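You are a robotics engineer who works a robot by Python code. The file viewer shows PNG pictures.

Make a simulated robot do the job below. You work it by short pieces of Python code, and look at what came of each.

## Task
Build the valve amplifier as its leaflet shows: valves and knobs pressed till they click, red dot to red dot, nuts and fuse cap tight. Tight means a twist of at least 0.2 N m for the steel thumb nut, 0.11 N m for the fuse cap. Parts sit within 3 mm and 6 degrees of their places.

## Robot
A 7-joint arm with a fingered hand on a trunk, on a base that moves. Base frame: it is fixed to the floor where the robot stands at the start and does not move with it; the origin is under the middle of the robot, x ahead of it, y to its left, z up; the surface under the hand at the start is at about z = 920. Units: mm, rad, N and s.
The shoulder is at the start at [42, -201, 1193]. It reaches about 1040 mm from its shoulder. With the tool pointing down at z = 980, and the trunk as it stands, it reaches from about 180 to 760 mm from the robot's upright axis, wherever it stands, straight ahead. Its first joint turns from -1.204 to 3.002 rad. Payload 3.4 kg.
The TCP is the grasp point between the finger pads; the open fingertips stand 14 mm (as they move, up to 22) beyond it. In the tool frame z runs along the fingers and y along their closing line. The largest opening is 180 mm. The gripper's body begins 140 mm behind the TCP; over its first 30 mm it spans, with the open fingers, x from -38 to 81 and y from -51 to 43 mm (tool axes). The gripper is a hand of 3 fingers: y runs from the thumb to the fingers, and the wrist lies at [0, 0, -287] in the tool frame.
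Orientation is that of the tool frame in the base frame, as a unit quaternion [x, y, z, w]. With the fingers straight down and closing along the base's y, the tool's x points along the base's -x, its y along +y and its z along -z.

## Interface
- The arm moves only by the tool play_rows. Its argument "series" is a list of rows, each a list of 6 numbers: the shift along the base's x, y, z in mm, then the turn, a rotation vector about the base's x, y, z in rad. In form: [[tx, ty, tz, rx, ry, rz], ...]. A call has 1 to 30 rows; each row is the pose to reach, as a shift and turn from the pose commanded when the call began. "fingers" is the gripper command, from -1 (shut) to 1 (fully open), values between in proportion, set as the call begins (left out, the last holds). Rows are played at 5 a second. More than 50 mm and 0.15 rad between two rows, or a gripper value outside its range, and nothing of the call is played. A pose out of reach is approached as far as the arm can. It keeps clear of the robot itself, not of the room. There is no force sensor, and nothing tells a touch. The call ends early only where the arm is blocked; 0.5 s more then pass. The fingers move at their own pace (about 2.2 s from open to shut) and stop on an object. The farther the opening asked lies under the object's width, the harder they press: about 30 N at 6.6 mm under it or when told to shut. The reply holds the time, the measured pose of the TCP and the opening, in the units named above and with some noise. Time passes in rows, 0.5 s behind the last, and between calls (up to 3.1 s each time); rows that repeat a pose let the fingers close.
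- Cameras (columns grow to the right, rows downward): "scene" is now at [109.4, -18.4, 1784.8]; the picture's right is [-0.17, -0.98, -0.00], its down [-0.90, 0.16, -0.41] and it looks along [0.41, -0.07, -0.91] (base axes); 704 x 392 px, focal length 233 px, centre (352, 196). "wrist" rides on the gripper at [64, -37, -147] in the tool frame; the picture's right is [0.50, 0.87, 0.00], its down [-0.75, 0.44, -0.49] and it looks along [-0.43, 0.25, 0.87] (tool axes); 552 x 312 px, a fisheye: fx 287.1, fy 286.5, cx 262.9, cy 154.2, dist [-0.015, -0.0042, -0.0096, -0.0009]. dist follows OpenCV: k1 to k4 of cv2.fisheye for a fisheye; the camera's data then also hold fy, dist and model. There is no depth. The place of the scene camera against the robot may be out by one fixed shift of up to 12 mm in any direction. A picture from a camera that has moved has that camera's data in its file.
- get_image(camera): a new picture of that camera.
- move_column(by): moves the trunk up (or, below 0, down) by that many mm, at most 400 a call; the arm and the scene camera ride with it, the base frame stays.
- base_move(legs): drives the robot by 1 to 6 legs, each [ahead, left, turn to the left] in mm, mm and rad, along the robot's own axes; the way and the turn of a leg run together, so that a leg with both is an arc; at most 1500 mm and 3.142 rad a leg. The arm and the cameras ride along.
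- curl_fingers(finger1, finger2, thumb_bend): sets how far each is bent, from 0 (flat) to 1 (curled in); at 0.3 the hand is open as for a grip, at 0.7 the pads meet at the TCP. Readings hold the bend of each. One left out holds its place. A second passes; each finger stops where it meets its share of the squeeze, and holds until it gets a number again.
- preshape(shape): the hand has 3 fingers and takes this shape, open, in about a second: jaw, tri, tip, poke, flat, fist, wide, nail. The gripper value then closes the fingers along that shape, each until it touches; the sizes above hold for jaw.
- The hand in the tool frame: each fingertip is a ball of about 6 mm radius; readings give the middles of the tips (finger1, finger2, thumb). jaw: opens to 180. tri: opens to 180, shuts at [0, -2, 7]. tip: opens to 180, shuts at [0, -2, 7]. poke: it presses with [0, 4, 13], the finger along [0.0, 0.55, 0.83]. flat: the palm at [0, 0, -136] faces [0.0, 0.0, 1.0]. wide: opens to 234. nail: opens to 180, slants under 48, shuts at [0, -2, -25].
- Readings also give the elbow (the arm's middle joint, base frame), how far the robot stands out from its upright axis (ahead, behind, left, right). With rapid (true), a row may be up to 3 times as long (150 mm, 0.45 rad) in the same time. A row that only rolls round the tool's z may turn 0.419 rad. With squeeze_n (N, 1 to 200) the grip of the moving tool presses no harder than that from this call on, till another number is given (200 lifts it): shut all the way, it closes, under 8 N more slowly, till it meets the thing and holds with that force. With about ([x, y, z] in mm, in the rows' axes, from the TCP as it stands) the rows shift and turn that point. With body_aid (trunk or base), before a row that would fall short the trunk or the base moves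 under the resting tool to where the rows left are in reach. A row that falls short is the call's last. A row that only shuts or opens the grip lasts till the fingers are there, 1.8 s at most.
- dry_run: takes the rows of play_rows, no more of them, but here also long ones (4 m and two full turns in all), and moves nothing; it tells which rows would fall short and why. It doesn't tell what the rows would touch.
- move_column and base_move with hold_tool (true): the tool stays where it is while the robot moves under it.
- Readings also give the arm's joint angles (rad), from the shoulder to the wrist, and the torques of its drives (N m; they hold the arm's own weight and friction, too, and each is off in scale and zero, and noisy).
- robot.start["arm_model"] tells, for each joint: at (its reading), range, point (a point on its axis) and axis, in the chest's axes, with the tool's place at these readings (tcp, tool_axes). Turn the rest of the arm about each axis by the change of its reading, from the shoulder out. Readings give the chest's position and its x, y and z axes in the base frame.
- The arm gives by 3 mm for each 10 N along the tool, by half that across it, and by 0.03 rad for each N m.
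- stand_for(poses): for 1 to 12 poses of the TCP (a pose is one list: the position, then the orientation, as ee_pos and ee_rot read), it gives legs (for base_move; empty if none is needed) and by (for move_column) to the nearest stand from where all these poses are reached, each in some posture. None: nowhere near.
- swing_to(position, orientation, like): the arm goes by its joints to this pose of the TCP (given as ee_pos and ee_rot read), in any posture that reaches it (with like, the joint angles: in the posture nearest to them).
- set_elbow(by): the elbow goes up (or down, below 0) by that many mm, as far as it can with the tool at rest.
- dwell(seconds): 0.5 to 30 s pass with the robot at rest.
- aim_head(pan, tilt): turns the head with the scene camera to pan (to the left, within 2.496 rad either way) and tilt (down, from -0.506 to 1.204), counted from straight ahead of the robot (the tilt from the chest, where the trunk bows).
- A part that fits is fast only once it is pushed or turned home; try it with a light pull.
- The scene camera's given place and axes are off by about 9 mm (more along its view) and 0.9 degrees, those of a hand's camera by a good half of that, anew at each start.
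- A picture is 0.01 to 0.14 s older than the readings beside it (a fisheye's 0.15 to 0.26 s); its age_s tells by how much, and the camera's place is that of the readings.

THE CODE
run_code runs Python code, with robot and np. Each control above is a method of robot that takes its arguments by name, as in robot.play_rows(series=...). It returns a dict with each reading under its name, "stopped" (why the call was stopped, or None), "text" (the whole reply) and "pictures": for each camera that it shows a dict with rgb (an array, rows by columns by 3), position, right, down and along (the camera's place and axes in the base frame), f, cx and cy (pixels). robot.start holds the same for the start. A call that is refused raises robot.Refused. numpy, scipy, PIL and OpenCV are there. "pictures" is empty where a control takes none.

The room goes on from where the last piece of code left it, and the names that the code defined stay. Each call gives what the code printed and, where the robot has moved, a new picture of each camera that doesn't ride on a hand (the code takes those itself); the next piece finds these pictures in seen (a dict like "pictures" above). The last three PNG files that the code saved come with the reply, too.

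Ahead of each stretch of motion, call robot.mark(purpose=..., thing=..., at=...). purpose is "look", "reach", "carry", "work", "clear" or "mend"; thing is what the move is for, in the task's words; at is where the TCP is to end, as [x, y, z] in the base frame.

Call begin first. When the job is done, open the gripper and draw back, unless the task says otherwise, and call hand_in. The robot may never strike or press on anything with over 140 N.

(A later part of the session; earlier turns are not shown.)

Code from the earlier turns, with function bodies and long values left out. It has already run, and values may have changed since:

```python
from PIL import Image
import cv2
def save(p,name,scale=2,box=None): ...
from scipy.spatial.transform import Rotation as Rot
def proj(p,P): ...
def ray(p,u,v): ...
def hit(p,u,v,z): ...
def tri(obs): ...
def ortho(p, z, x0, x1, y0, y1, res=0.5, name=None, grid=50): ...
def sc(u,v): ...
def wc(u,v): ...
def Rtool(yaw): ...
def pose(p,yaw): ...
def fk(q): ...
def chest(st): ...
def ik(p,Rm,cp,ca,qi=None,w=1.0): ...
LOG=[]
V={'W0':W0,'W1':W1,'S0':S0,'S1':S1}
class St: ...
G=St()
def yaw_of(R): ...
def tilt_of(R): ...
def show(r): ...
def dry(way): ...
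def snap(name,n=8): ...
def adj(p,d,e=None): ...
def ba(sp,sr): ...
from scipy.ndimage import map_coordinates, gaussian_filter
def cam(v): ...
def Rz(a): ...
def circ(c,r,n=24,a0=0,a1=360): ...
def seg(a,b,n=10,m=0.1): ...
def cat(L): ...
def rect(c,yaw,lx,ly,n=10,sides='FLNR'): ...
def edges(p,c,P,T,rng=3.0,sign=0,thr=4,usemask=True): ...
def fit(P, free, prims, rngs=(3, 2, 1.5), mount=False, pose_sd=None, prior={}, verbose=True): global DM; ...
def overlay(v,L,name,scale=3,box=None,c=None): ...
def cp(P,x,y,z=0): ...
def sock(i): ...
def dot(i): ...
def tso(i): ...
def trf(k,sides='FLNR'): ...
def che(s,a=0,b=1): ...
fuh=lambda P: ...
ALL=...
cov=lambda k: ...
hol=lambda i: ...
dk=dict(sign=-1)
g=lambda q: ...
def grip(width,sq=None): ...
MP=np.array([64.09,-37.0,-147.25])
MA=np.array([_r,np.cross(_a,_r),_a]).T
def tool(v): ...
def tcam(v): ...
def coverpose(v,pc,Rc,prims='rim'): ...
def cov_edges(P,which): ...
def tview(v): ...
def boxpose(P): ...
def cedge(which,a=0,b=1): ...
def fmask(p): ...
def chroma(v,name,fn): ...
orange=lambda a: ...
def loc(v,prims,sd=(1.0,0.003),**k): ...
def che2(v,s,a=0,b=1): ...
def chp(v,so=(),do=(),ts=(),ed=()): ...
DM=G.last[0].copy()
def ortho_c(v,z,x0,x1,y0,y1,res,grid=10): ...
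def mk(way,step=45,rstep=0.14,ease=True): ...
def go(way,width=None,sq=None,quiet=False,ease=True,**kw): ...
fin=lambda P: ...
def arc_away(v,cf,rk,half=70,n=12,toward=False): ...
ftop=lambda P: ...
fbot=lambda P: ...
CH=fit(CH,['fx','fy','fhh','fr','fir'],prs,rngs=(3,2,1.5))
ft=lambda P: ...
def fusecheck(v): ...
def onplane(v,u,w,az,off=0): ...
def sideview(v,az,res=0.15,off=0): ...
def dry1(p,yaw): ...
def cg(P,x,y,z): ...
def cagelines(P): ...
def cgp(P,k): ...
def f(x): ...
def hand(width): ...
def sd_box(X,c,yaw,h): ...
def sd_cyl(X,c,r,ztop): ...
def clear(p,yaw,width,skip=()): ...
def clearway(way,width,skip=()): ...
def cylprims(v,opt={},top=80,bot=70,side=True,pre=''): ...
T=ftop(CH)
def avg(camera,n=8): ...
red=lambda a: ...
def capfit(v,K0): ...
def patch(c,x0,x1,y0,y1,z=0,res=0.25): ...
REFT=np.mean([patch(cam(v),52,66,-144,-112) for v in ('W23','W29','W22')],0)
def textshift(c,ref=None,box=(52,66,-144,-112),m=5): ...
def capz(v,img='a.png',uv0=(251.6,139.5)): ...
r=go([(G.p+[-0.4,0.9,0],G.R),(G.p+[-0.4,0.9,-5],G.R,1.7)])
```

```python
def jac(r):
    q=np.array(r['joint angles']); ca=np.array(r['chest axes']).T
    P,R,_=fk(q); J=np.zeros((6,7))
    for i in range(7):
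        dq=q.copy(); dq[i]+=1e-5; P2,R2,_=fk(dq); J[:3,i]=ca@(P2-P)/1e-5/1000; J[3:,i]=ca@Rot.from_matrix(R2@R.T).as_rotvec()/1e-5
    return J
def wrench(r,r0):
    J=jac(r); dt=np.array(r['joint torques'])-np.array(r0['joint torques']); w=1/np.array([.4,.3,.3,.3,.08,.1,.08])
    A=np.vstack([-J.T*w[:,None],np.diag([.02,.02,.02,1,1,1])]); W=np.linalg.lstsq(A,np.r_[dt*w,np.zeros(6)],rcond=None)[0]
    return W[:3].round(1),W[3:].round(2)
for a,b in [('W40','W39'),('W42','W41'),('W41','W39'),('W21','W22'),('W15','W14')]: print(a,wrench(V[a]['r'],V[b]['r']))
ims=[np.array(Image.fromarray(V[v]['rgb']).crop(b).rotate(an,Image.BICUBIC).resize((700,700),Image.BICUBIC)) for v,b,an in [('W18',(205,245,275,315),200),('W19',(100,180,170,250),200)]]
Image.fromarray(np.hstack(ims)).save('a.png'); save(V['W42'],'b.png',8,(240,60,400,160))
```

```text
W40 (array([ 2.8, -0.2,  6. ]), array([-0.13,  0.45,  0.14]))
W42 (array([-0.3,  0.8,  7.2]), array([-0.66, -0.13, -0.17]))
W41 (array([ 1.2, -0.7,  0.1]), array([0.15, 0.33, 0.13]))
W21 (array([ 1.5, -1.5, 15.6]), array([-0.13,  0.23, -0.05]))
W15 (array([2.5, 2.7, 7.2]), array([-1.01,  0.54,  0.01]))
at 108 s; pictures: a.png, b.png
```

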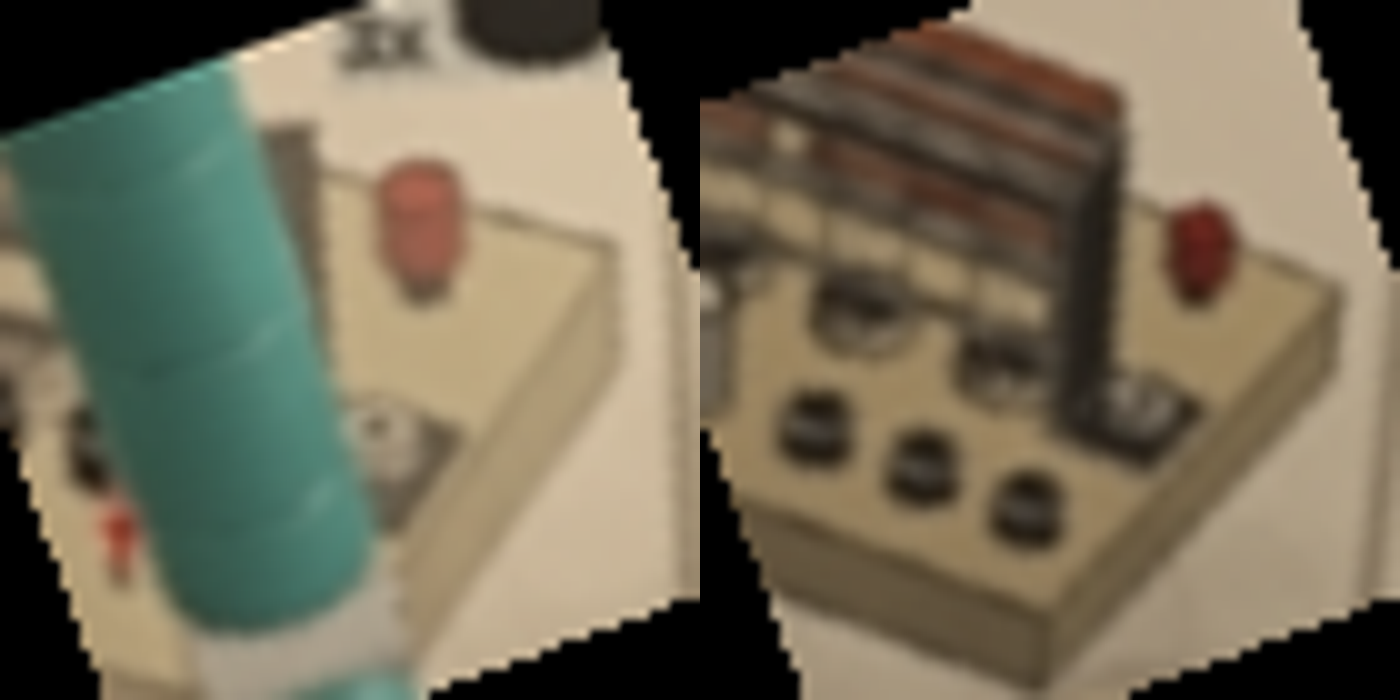

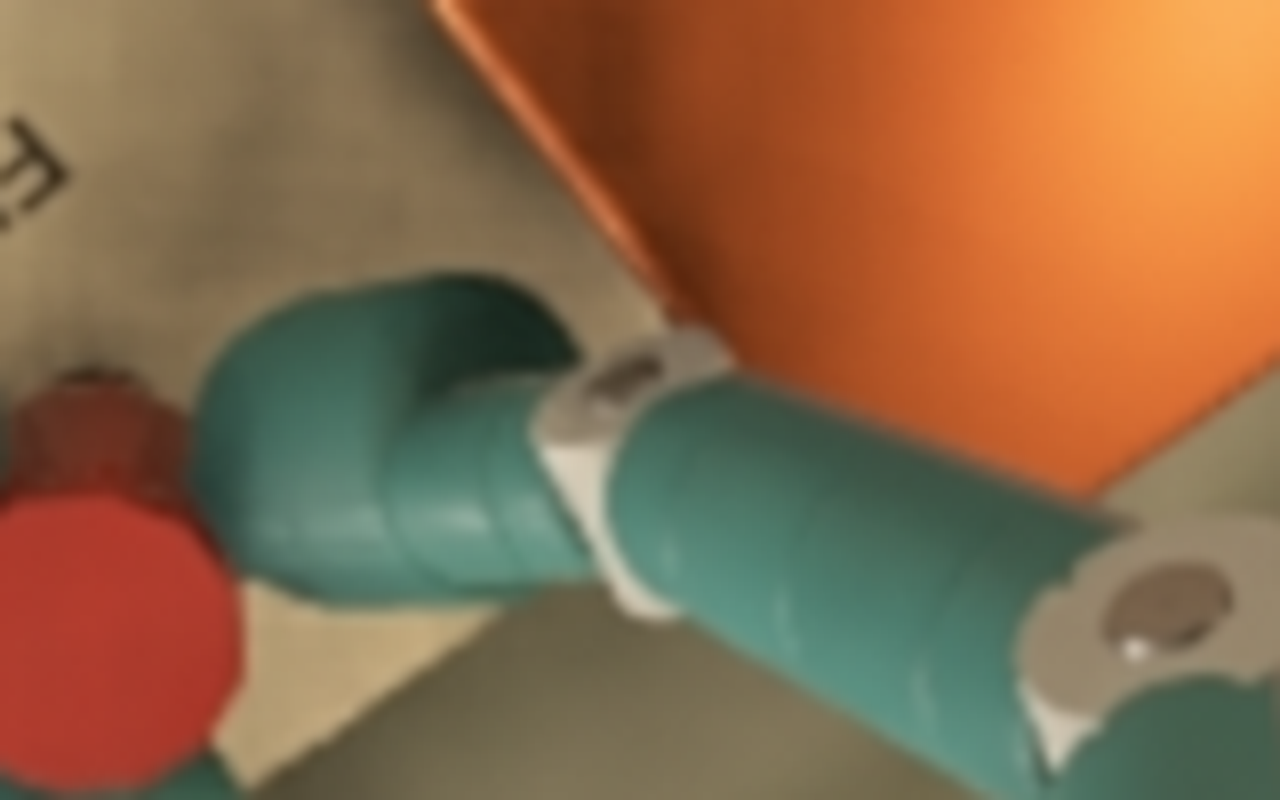

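```python
def screw(axis,deg,dz,step=20,**kw):
    # clockwise seen from above about vertical line through axis (commanded frame)
    n=int(np.ceil(abs(deg)/step)); rows=[]; a=np.array([axis[0],axis[1],G.p[2]])
    fr=list(np.arange(1,n+1)/n)[:-1]+[1-0.15/n,1-0.01/n,1]
    for f in fr:
        Rr=Rot.from_euler('z',-deg*f,degrees=True); p=a+Rr.apply(G.p-a)+[0,0,dz*f]
        rows.append([float(v) for v in np.r_[p-G.p,0,0,-np.radians(deg*f)]])
    r=robot.play_rows(series=rows,**kw); G.p,G.R,G.r=p,Rr*G.R,r; LOG.append((G.p,G.R,{k:v for k,v in r.items() if k!='pictures'})); show(r); print(r['joint torques'],r['fingertips'])
    if r['stopped']: print(r['text'])
    return r
AX=G.p[:2]+np.array([0.2,-1.7])
r=screw(AX,55,-0.5,step=8)
p=snap('W43'); overlay('W43',[f(CH) for f in ALL],'a.png'); save(p,'b.png',10,(215,85,295,170))
```

```text
t 109.7 pos [505.9, 287.8, 1019.0] err [ 2.4 -0.3  0. ] yaw -118.8 tilt [-0.1  -0.06] w 19.9 bend [0.67, 0.66, 0.65] q [ 1.88  0.93 -1.76  1.82 -1.41  1.56 -1.69] elb [320.3, -13.3, 1311.8]  
[23.2, -3.84, 6.38, -1.37, 1.09, -0.46, 0.25] [[12.6, 6.1, 5.7], [-13.5, 8.2, 6.8], [0.2, -14.6, 7.6]]
at 110 s; pictures: scene, a.png, b.png
```

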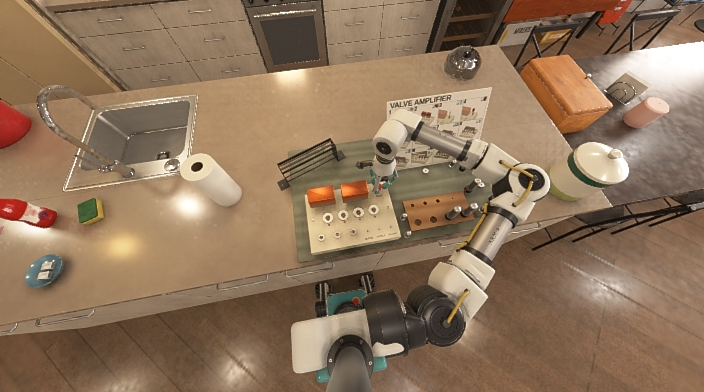

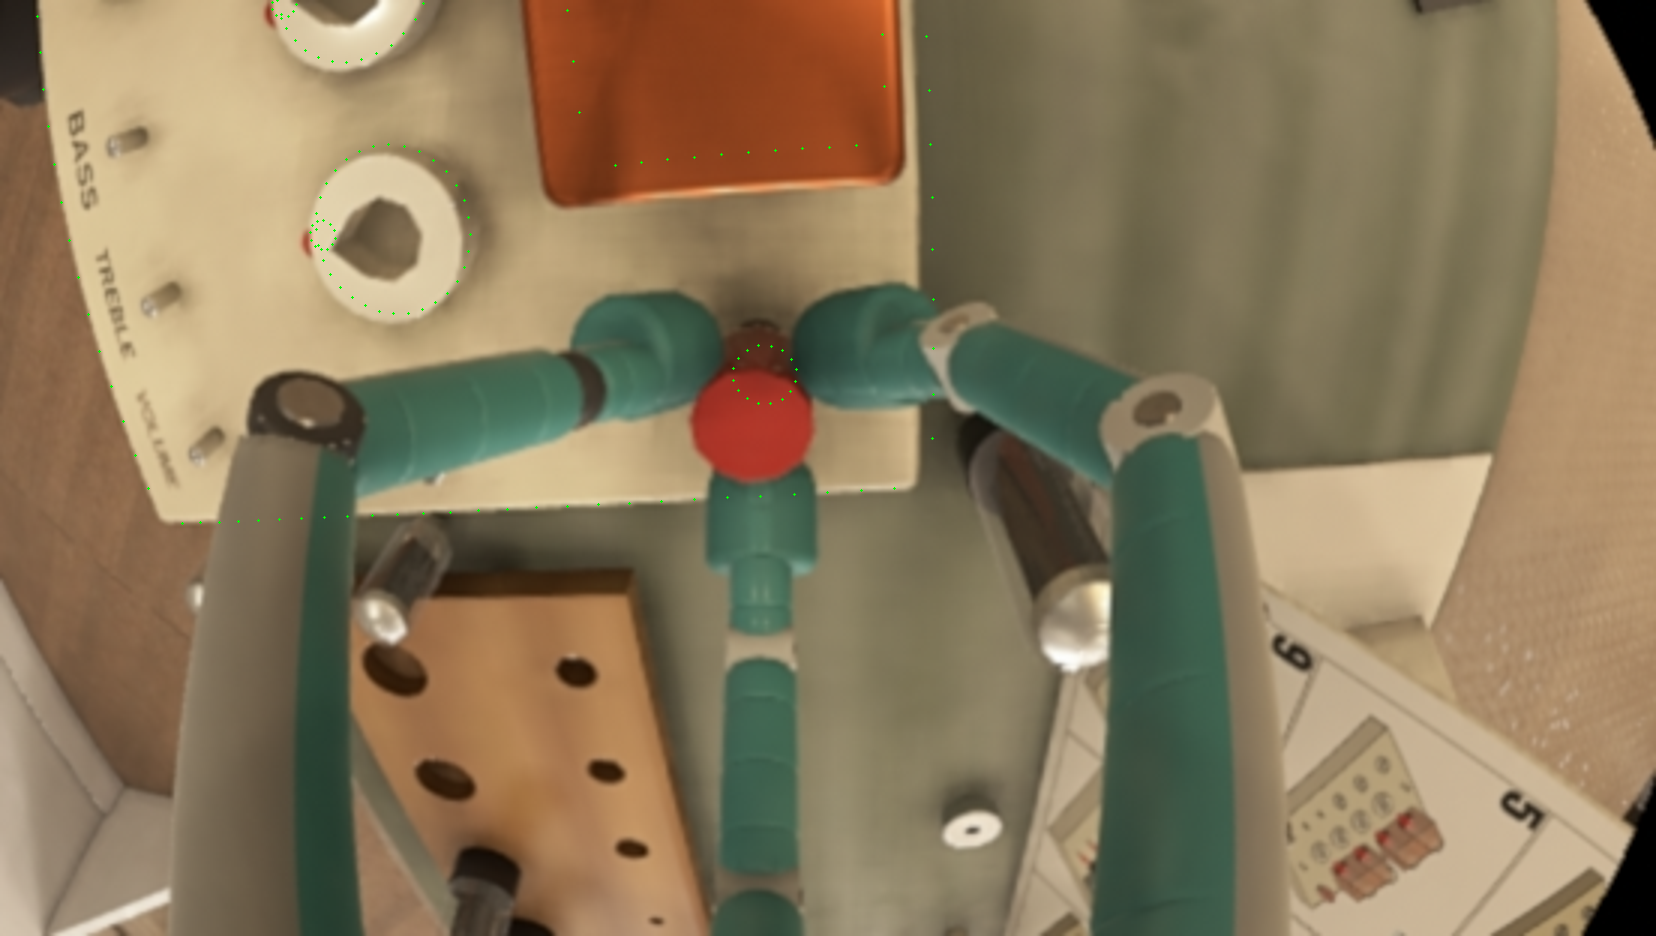

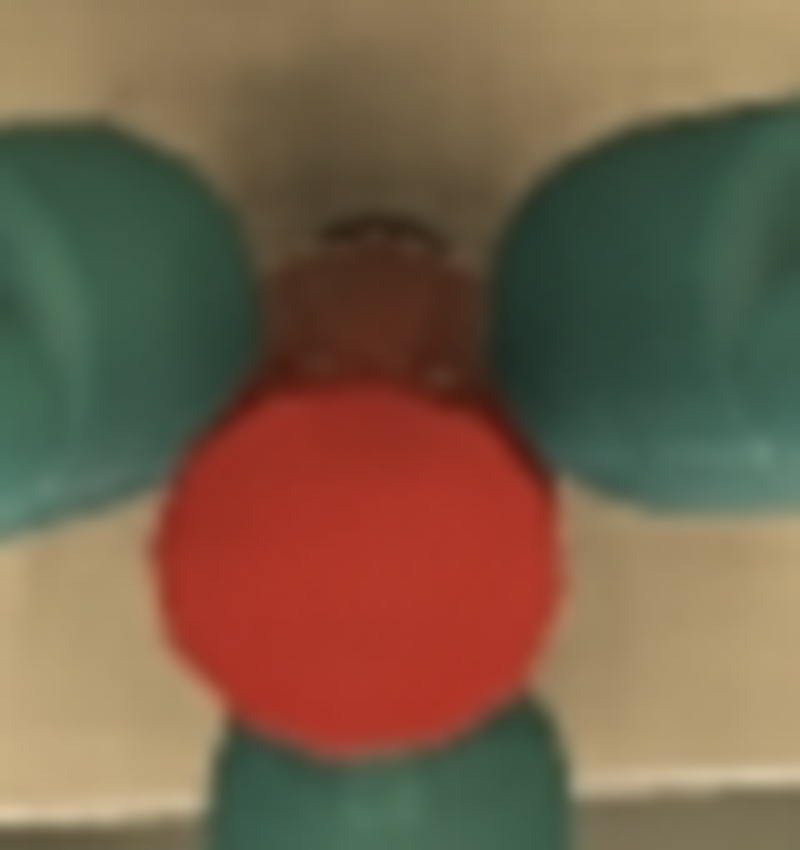

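```python
def capm(v,uv0=(250.8,141.0),img='a.png',H=22):
    c=cam(v); cz=c['position'][2]; X=hit(c,*uv0,cz-147.3); rv=chroma(v,v+'r',red)
    pr=[(rv,lambda P:circ([P['x'],P['y'],P['zt']],P['r'],36,*(np.degrees(np.arctan2(*(T-c['position'])[1::-1]))+np.array([-110,110]))),dict(usemask=False,sign=1)),(rv,arc_away(v,lambda P:np.array([P['xb'],P['yb'],P['zt']-H]),'r',42,14,toward=True),dict(usemask=False,sign=1))]
    K=fit(dict(x=X[0],y=X[1],xb=X[0],yb=X[1],zt=cz-147.3,r=11.8),['x','y','xb','yb'],pr,rngs=(3,2,1.5),verbose=False)
    A=np.array([c['right'],c['down'],c['along']]).T; Rt=A@(MA@Rot.from_rotvec(DM[3:]).as_matrix()).T; tcp=c['position']-Rt@(MP+MA@DM[:3])
    print('top',(np.array([K['x'],K['y'],K['zt']])-T).round(1),'bot',(np.array([K['xb'],K['yb']])-T[:2]).round(1),'tcp',(tcp-T).round(1),'cmd',(G.p-T).round(1))
    overlay(v,[q[1](K) for q in pr]+[circ(fbot(CH),CH['fr'])],img,scale=10,box=(215,85,295,170))
v='W43'; loc(v,[q[1:] for q in chp(v,(1,2),(),(),[])]+[(arc_away(v,fbot,'fr',35,toward=True),dk)],rngs=(4,2.5,1.5),sd=(1.5,0.002)); capm(v)
overlay('W43',[f(CH) for f in ALL],'b.png');
```

```text
n 57 med|res| px 0.14 cost 14 
W43 [ 1.7223  1.3633  0.0628  0.0036 -0.001   0.0007]
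top [ 0.1 -1.2 18.3] bot [ 0.5 -0.6] tcp [ 2.5  1.3 18.2] cmd [-0.2  1.3 18.2]
at 110 s; pictures: a.png, b.png
```

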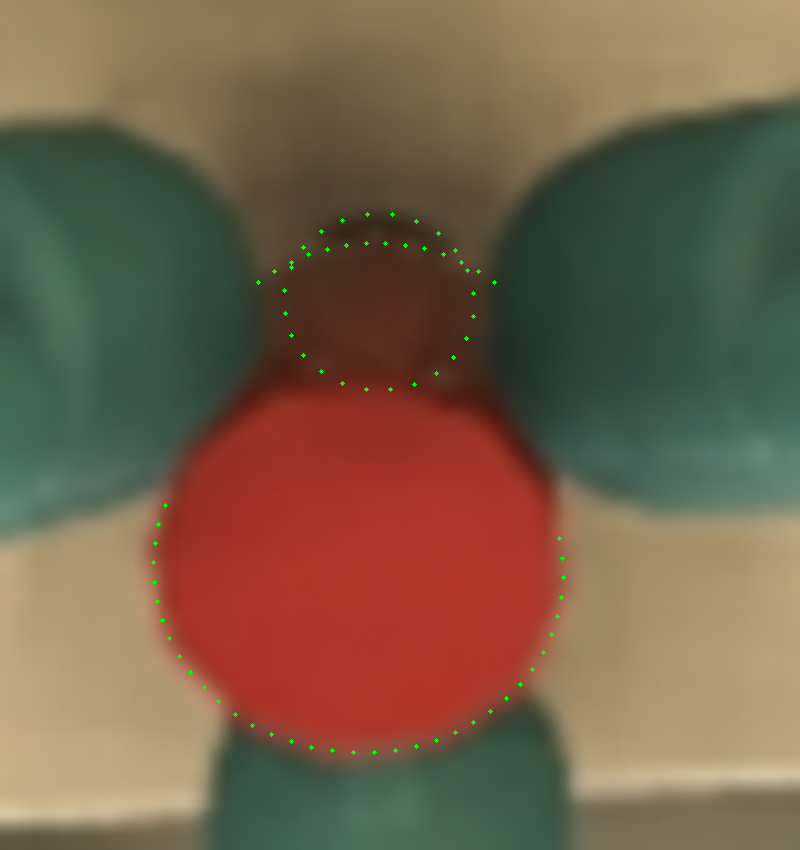

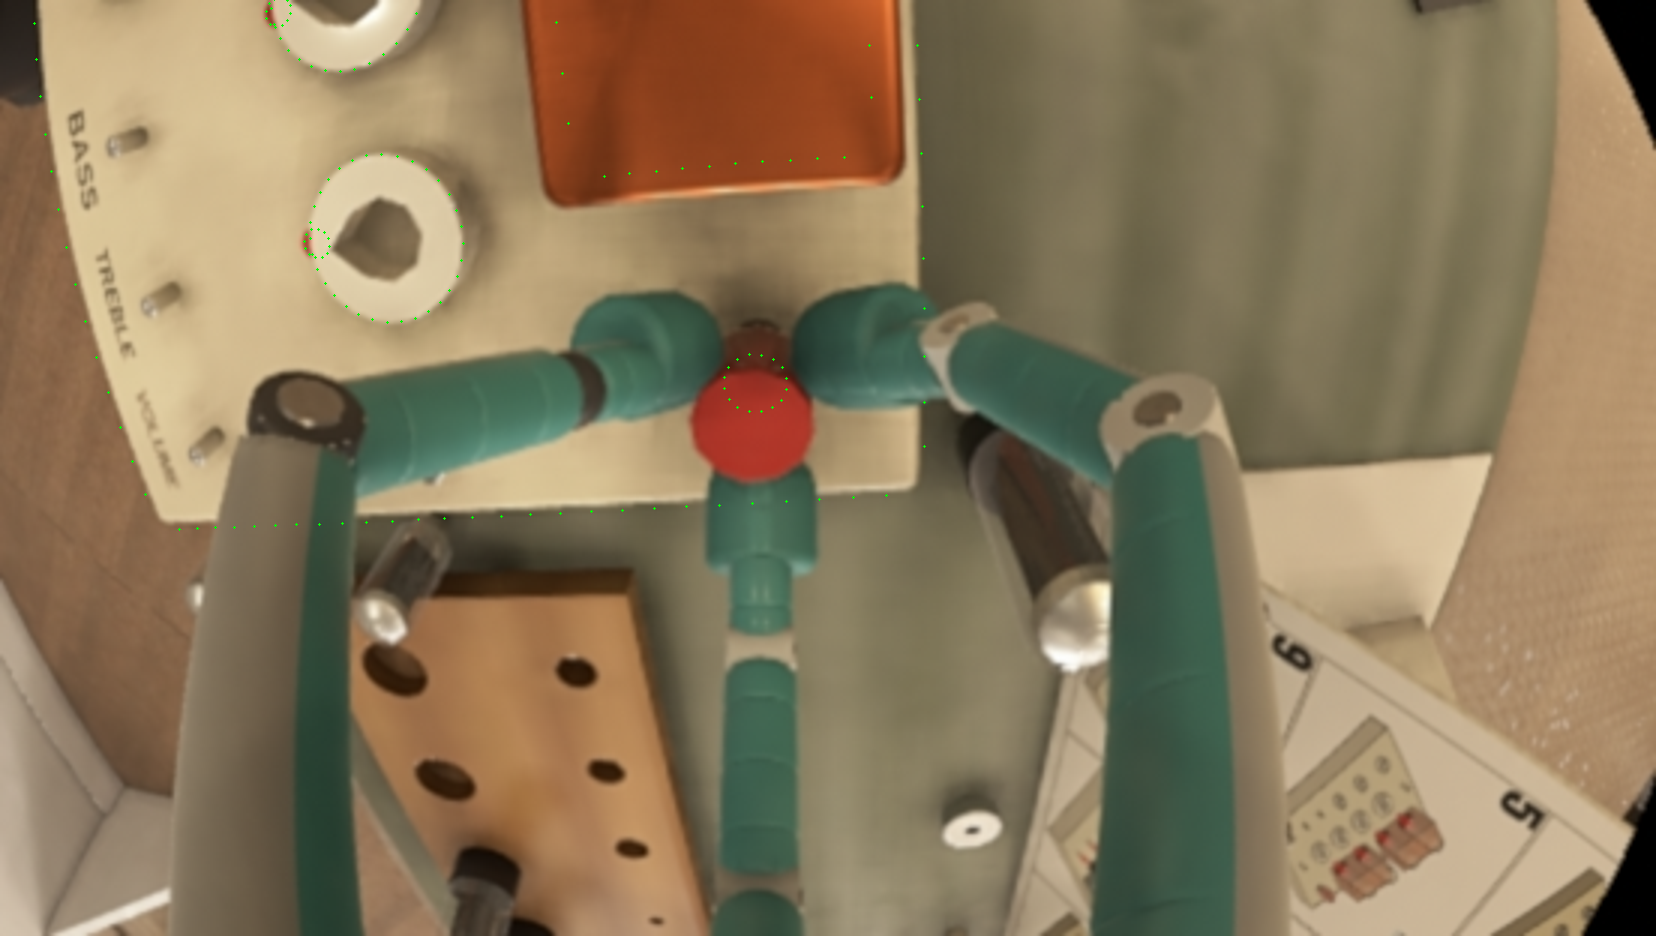

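```python
def capl(v,so=(1,2),**k):
    snap(v); loc(v,[q[1:] for q in chp(v,so,(),(),[])],rngs=(4,2.5,1.5),sd=(1.5,0.002),verbose=False); capm(v,**k)
r=go([(G.p+[1.2,0,-4],G.R,1.5)]); print(r['joint torques'],wrench(r,V['W41']['r']))
capl('W44')
```

```text
t 110.8 pos [506.7, 288.0, 1016.8] err [ 2.  -0.1  1.8] yaw -118.9 tilt [0.04 0.16] w 20.0 bend [0.67, 0.66, 0.65] q [ 1.87  0.93 -1.76  1.82 -1.41  1.56 -1.69] elb [323.8, -12.6, 1306.1]  
[18.88, -3.76, 5.01, -0.96, 0.79, -1.07, 0.19] (array([-0.4, -3.6,  8.4]), array([-0.35, -0.1 , -0.04]))
top [ 0.4 -1.1 17.4] bot [ 0.6 -0.3] tcp [ 3.2  2.3 17.4] cmd [ 1.   1.3 14.2]
at 111 s; pictures: scene, a.png
```

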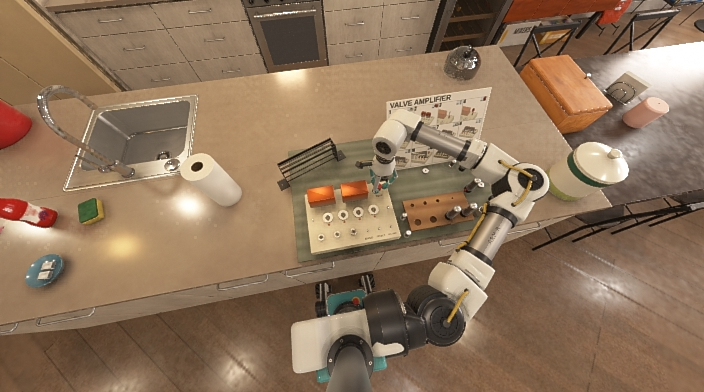

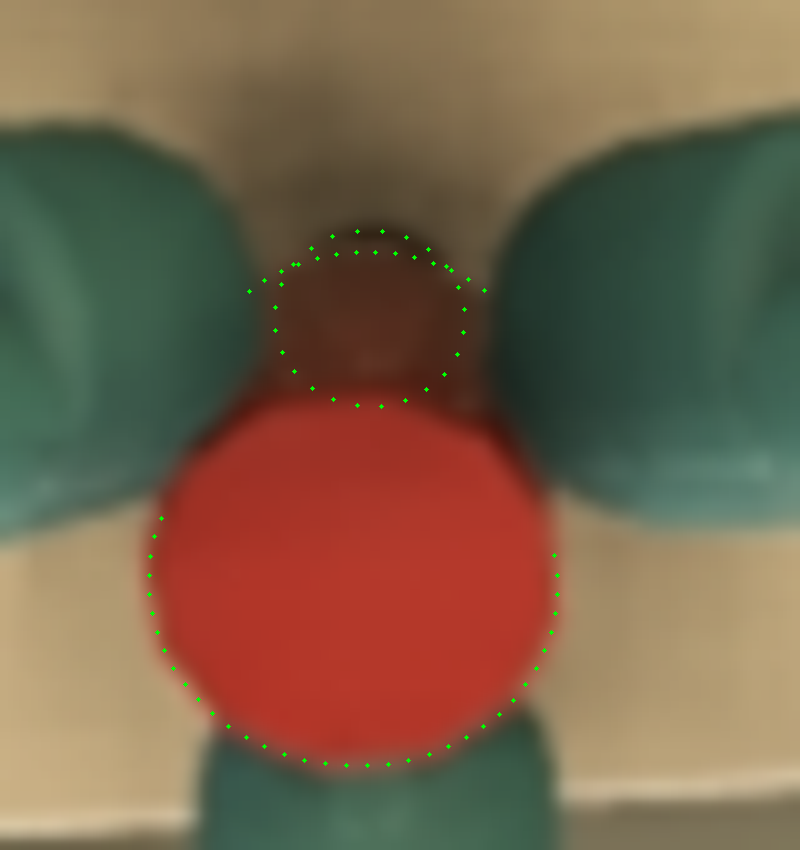

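```python
AX=T[:2]+np.array([-1.9,-2.0])
r=go([(np.r_[AX+[1.56,1.09],T[2]+15.6],G.R)],ease=False)
r=screw(AX,56,-0.4,step=10); print(wrench(r,V['W41']['r']))
capl('W45',so=(1,)); overlay('W45',[f(CH) for f in ALL],'b.png');
```

```text
t 111.3 pos [506.5, 288.0, 1017.0] err [3.1 2.2 0.6] yaw -118.9 tilt [0.04 0.16] w 20.0 bend [0.67, 0.66, 0.65] q [ 1.87  0.93 -1.76  1.82 -1.41  1.56 -1.69] elb [319.7, -14.6, 1308.8]  
t 113.2 pos [505.1, 286.6, 1018.1] err [1.5 2.5 2.1] yaw -175.0 tilt [0.22 0.24] w 20.0 bend [0.67, 0.66, 0.65] q [ 1.89  0.94 -1.79  1.83 -1.41  1.54 -0.72] elb [319.6, -15.9, 1311.8]  
[21.11, -2.55, 6.08, -1.18, 0.69, 0.06, 0.16] [[11.9, 5.8, 6.8], [-13.7, 8.5, 6.4], [0.2, -14.6, 7.6]]
(array([ 1.3, -0. ,  2.9]), array([-0.19,  0.09, -0.07]))
top [ 0.1 -1.1 18.8] bot [ 0.7 -0.9] tcp [ 2.9 -1.8 18.5] cmd [-0.1 -2.7 15.2]
at 113 s; pictures: scene, a.png, b.png
```

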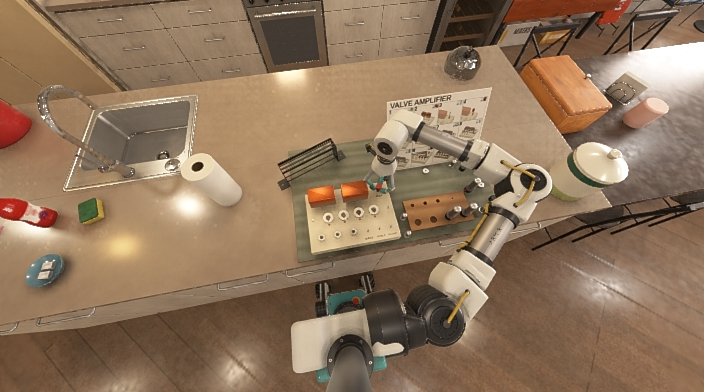

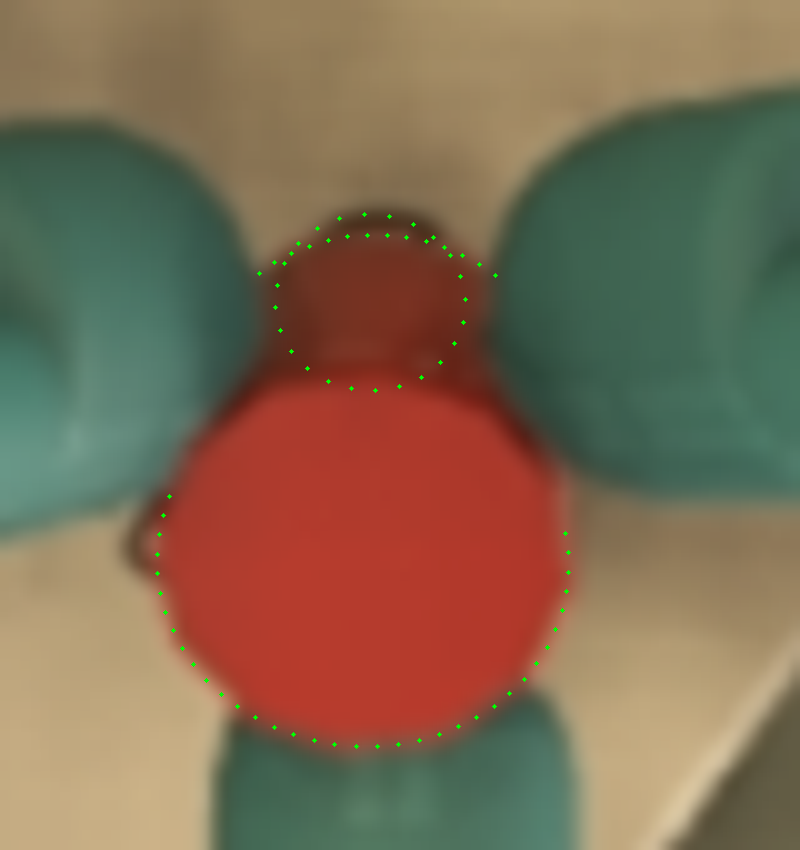

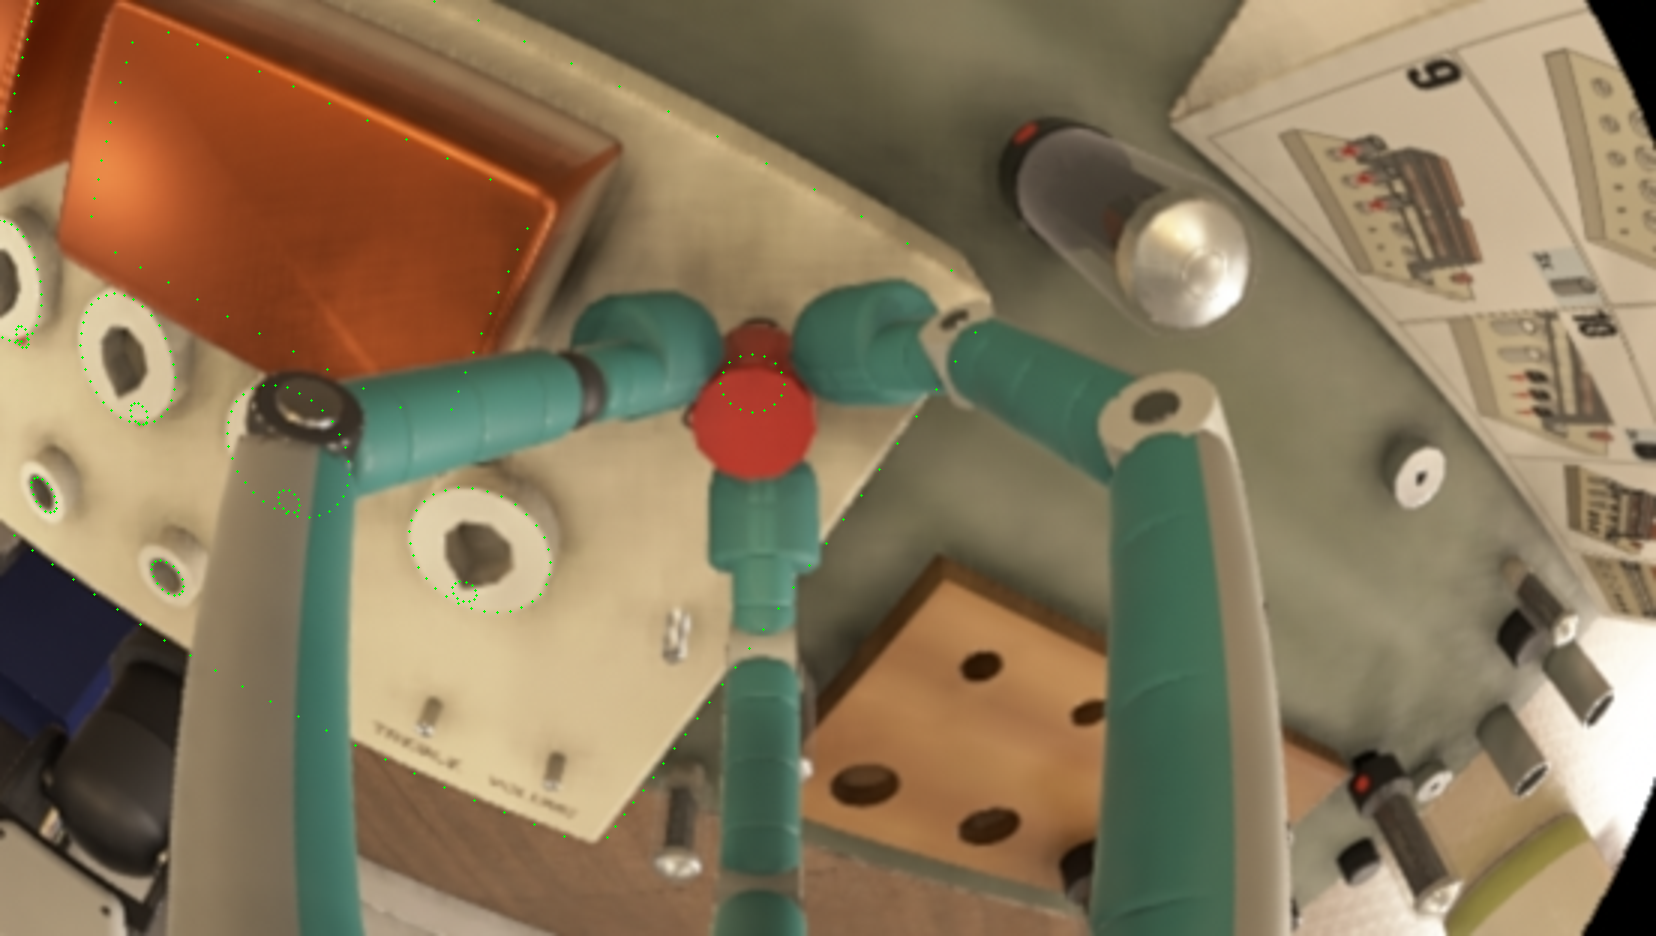

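```python
r=screw(AX,120,0.0,step=14); print(wrench(r,V['W41']['r']))
capl('W46',so=(1,2,3)); overlay('W46',[f(CH) for f in ALL],'b.png');
```

```text
t 115.6 pos [500.8, 284.7, 1018.3] err [0.4 1.2 2.3] yaw 65.0 tilt [0.2  0.54] w 20.6 bend [0.67, 0.66, 0.65] q [ 2.    0.94 -1.92  1.84 -1.36  1.48  1.36] elb [314.6, -17.4, 1332.2]  
[21.15, -3.12, 5.21, -2.45, 0.21, 0.56, 0.4] [[11.5, 5.2, 6.6], [-13.1, 6.6, 7.2], [-0.2, -16.1, 6.9]]
(array([-3.1, -1.3,  3.1]), array([ 0.88, -1.04,  0.17]))
top [-0.1  1.9 16.1] bot [0.1 0.9] tcp [-3.3 -1.1 16.9] cmd [-3.4 -3.2 15.2]
at 116 s; pictures: scene, a.png, b.png
```

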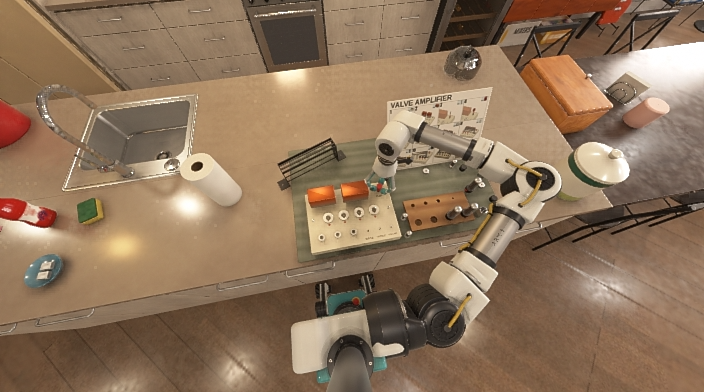

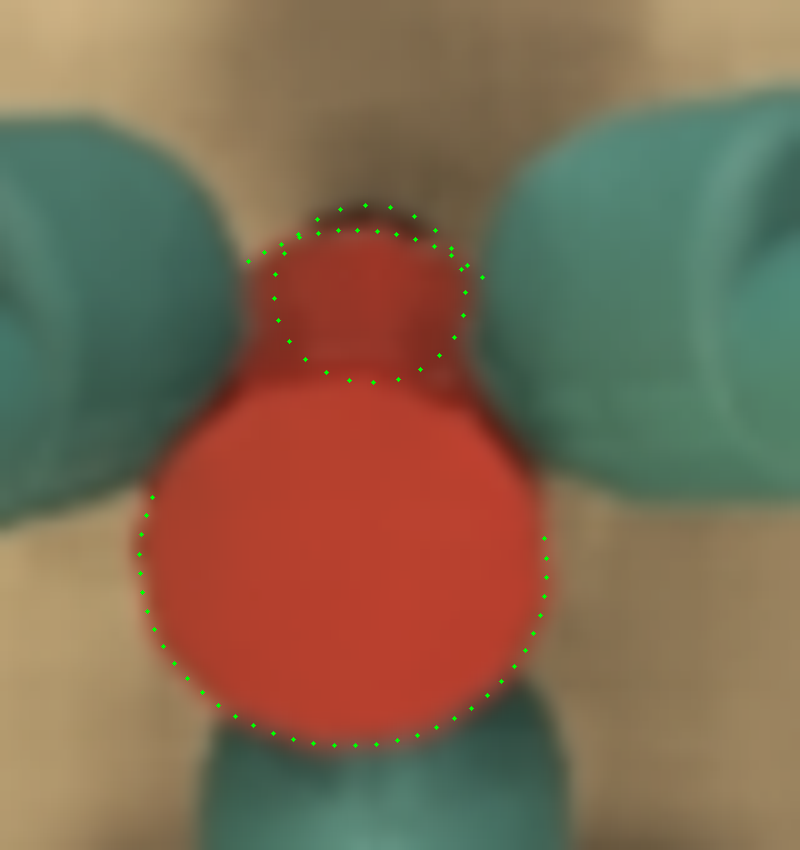

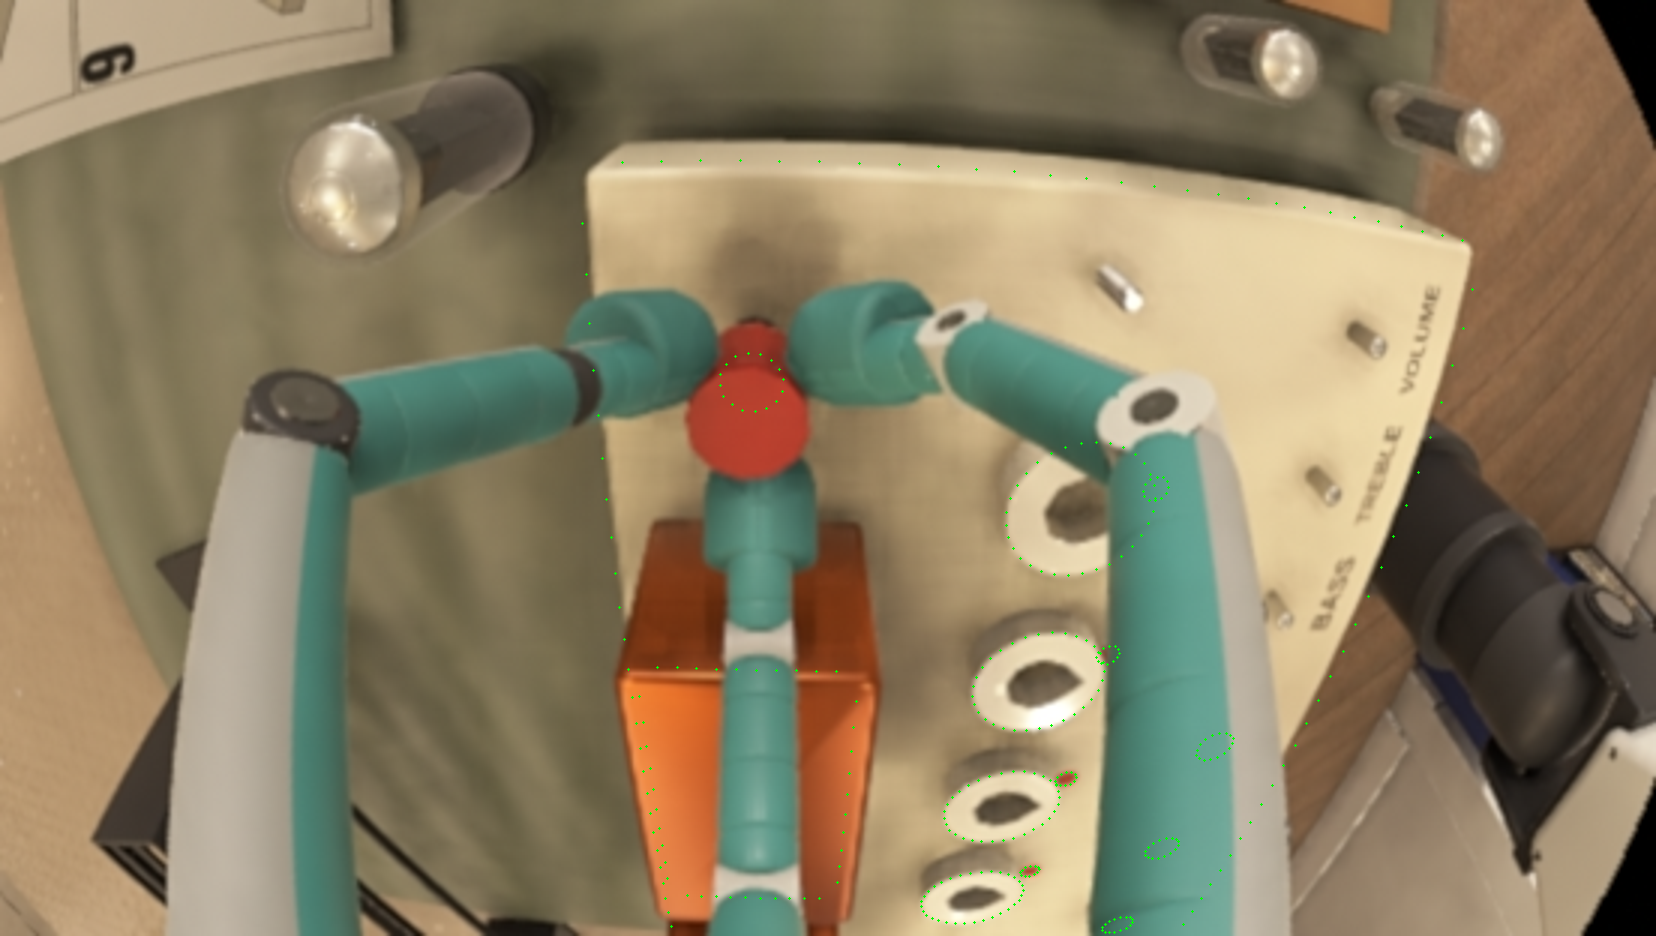

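```python
def facet(v,uv0,n=12,chan=red,zt=-1.0,r0=11.8,a0=-115,a1=115,sign=1):
    tv=tview(v); rv=chroma(tv,tv+'r',chan); c=cam(rv); X=hit(c,*uv0,zt)
    ang=np.linspace(a0,a1,140); 
    for it in range(3):
        A=np.radians(150+ang); Pp=X+r0*np.stack([np.cos(A),np.sin(A),0*A],1); Tn=-np.stack([-np.sin(A),np.cos(A),0*A],1)
        m,nn,ok=edges(V[rv],c,Pp,Tn,rng=2.5,sign=sign,usemask=False)
        Q=np.array([hit(c,*u,zt) for u in m]); rr=np.linalg.norm(Q-X,axis=1)
        M=np.stack([1+0*A,np.cos(A),np.sin(A),np.cos(2*A),np.sin(2*A),np.cos(n*A),np.sin(n*A)],1); co=np.linalg.lstsq(M[ok],rr[ok],rcond=None)[0]
        c3=np.linalg.lstsq(M[ok][:,:3],rr[ok],rcond=None)[0]; X=X+[c3[1],c3[2],0]; r0=c3[0]
    return X.round(1),round(r0,2),'amp %.3f'%np.hypot(co[5],co[6]),'phase %.1f'%(np.degrees(np.arctan2(co[6],co[5]))/n%(360/n))
r=screw(AX,82,-0.6,step=14); print(wrench(r,V['W41']['r']))
capl('W47',so=(1,2,3,4))
for v in ('W38','W39','W41','W42','W43','W44','W45','W46','W47'): print(v,facet(v,(250.8,140.5)),V[v]['r']['joint torques'][6])
```

```text
t 117.5 pos [502.8, 287.7, 1017.2] err [2.3 1.7 1.8] yaw -17.2 tilt [0.02 0.11] w 20.6 bend [0.67, 0.66, 0.65] q [ 2.04  0.92 -1.98  1.84 -1.34  1.45  2.8 ] elb [313.4, -12.6, 1342.9]  
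[20.66, -2.99, 4.79, -1.99, 0.55, 1.07, 0.22] [[12.1, 6.0, 6.9], [-13.2, 6.3, 7.7], [0.8, -16.0, 6.2]]
(array([-2. , -0.4,  2.9]), array([ 0.82, -1.33, -0.  ]))
top [ 1.2  0.2 16.5] bot [0.5 0.1] tcp [-2.   2.3 16.6] cmd [-3.3 -0.7 14.6]
W38 (array([-1.8, -0.4, -1. ]), np.float64(11.79), 'amp 0.069', 'phase 9.9') 0.03
W39 (array([-1.8, -1. , -1. ]), np.float64(11.63), 'amp 0.108', 'phase 8.9') 0.1
W41 (array([-2. , -1.2, -1. ]), np.float64(11.68), 'amp 0.084', 'phase 10.1') 0.23
W42 (array([-2.4, -1.9, -1. ]), np.float64(11.69), 'amp 0.101', 'phase 9.8') 0.06
W43 (array([-3. , -1.1, -1. ]), np.float64(11.71), 'amp 0.093', 'phase 6.8') 0.25
W44 (array([-3.8, -1. , -1. ]), np.float64(11.81), 'amp 0.089', 'phase 9.6') 0.19
W45 (array([-2.3, -1.2, -1. ]), np.float64(11.88), 'amp 0.125', 'phase 6.5') 0.16
W46 (array([-2.9, -2.1, -1. ]), np.float64(11.77), 'amp 0.091', 'phase 7.7') 0.4
W47 (array([-3.2, -1.3, -1. ]), np.float64(11.72), 'amp 0.110', 'phase 8.9') 0.22
at 118 s; pictures: scene, a.png
```

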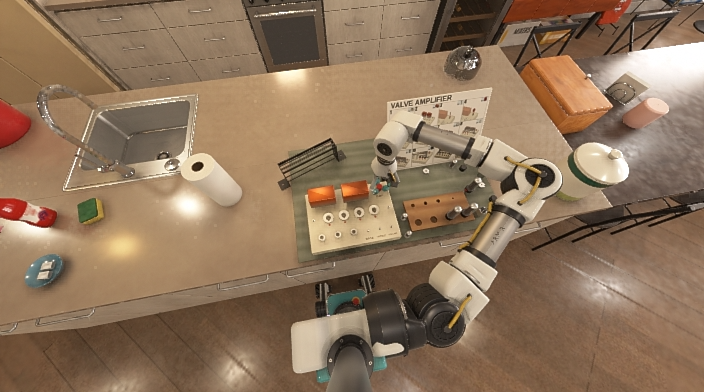

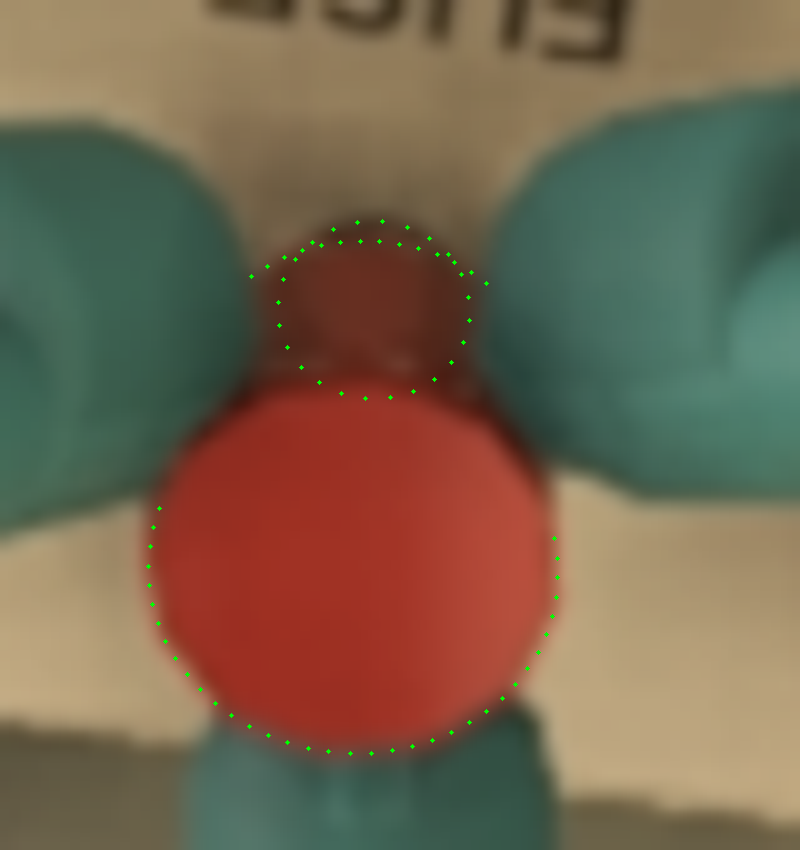

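```python
r=grip(31)
AX=T[:2]+np.array([-1.8,-1.8])
r=go([(np.r_[AX,T[2]+25],G.R,11)],ease=False)
r=screw(AX,-287,0,step=23)
capl('W48',so=(1,),uv0=(253,130))
```

```text
t 119.0 pos [500.9, 286.8, 1014.8] err [ 0.4  0.8 -0.6] yaw -16.8 tilt [-0.11  0.02] w 31.6 bend [0.64, 0.64, 0.63] q [ 2.04  0.92 -1.98  1.84 -1.34  1.45  2.8 ] elb [315.2, -11.2, 1343.8]  
t 119.7 pos [503.2, 286.5, 1025.3] err [ 1.2  1.6 -0.5] yaw -16.8 tilt [-0.11  0.02] w 32.7 bend [0.63, 0.63, 0.63] q [ 2.05  0.92 -1.97  1.83 -1.33  1.47  2.79] elb [310.6, -12.8, 1346.1]  
t 122.9 pos [503.5, 286.7, 1025.2] err [ 1.5  1.8 -0.6] yaw -89.8 tilt [-0.32  0.16] w 31.7 bend [0.63, 0.63, 0.63] q [ 1.88  0.94 -1.74  1.83 -1.4   1.59 -2.2 ] elb [318.1, -17.8, 1302.5]  
[23.13, -2.72, 7.0, -2.18, 0.63, 0.22, 0.16] [[18.8, 11.0, 6.5], [-19.3, 11.5, 7.8], [0.2, -22.1, 6.0]]
top [-0.7  6.5 25.6] bot [0.1 5.2] tcp [ 0.8  2.8 25.6] cmd [-1.8 -1.8 25. ]
at 123 s; pictures: scene, a.png
```

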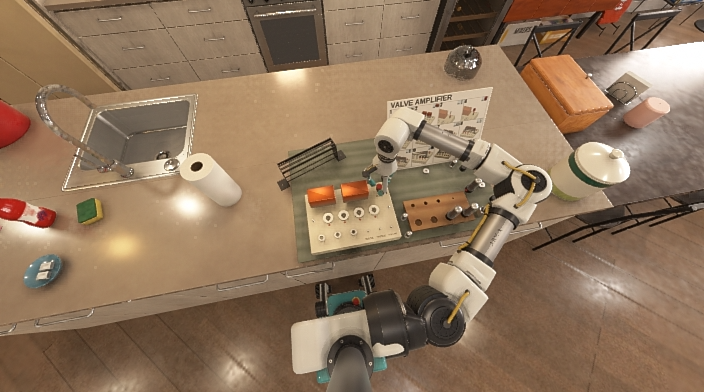

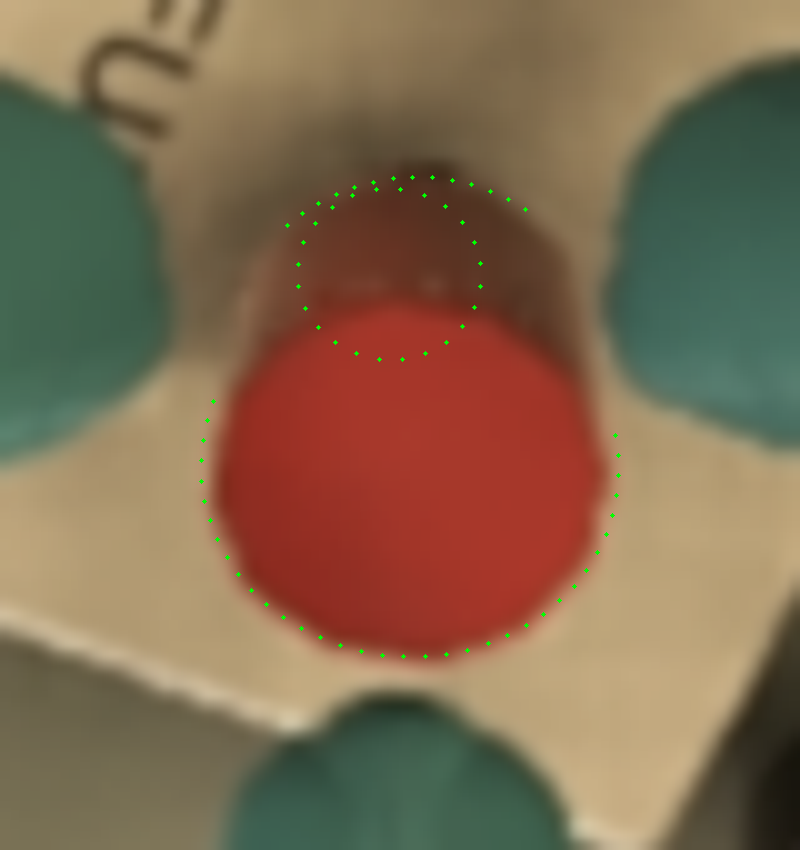

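```python
fx=facet('W48',(255.5,132),zt=5.8); print(fx, textshift(cam('W48')))
dv=G.R.apply([fx[0][0],fx[0][1],0]); print(dv)
AX=G.p[:2]+dv[:2]; print(AX-T[:2])
r=go([(np.r_[AX,T[2]+20.5],G.R,5)])
r=grip(0,15); print(r['fingertips'],r['joint torques'])
snap('W49'); print(facet('W49',(254,135),zt=1.3))
r=screw(AX,145,-2.2,step=16)
snap('W50'); print(facet('W50',(254,135),zt=1.3))
Image.fromarray(np.hstack([np.array(Image.fromarray(V[v]['rgb']).crop((205,85,305,185)).resize((750,750),Image.BICUBIC)) for v in ('W49','W50')])).save('a.png')
```

```text
(array([0.4, 0.1, 5.8]), np.float64(11.47), 'amp 0.108', 'phase 25.9') (array([0.70125127, 1.9692695 , 0.        ]), np.float32(0.5812049))
[0.1 0.4 0. ]
[-1.7 -1.4]
t 123.5 pos [502.5, 284.9, 1021.1] err [ 0.4 -0.4 -0.2] yaw -89.9 tilt [-0.32  0.16] w 31.7 bend [0.63, 0.63, 0.63] q [ 1.87  0.94 -1.74  1.83 -1.41  1.58 -2.2 ] elb [318.7, -18.3, 1301.1]  
t 124.8 pos [502.7, 285.0, 1020.6] err [ 0.6 -0.3 -0.7] yaw -89.9 tilt [-0.32  0.16] w 17.6 bend [0.66, 0.66, 0.66] q [ 1.87  0.94 -1.74  1.83 -1.41  1.58 -2.2 ] elb [321.3, -13.3, 1299.0]  
[[13.3, 6.8, 6.7], [-13.4, 7.1, 6.7], [0.4, -14.8, 6.8]] [23.66, -2.19, 6.82, -2.56, 0.4, -0.06, 0.16]
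(array([-0.9,  1.1,  1.3]), np.float64(11.68), 'amp 0.106', 'phase 25.3')
t 127.5 pos [504.8, 286.0, 1019.5] err [2.7 0.7 0.4] yaw 125.1 tilt [0.36 0.2 ] w 18.6 bend [0.66, 0.66, 0.66] q [ 1.94  0.94 -1.84  1.84 -1.39  1.52  0.33] elb [319.2, -16.2, 1320.9]  
[22.27, -3.07, 6.16, -2.12, 0.94, 0.67, 0.2] [[12.2, 6.8, 6.5], [-14.2, 7.8, 6.4], [-0.1, -14.3, 6.0]]
(array([-1.6,  0.6,  1.3]), np.float64(11.79), 'amp 0.104', 'phase 23.9')
at 127 s; pictures: scene, a.png
```

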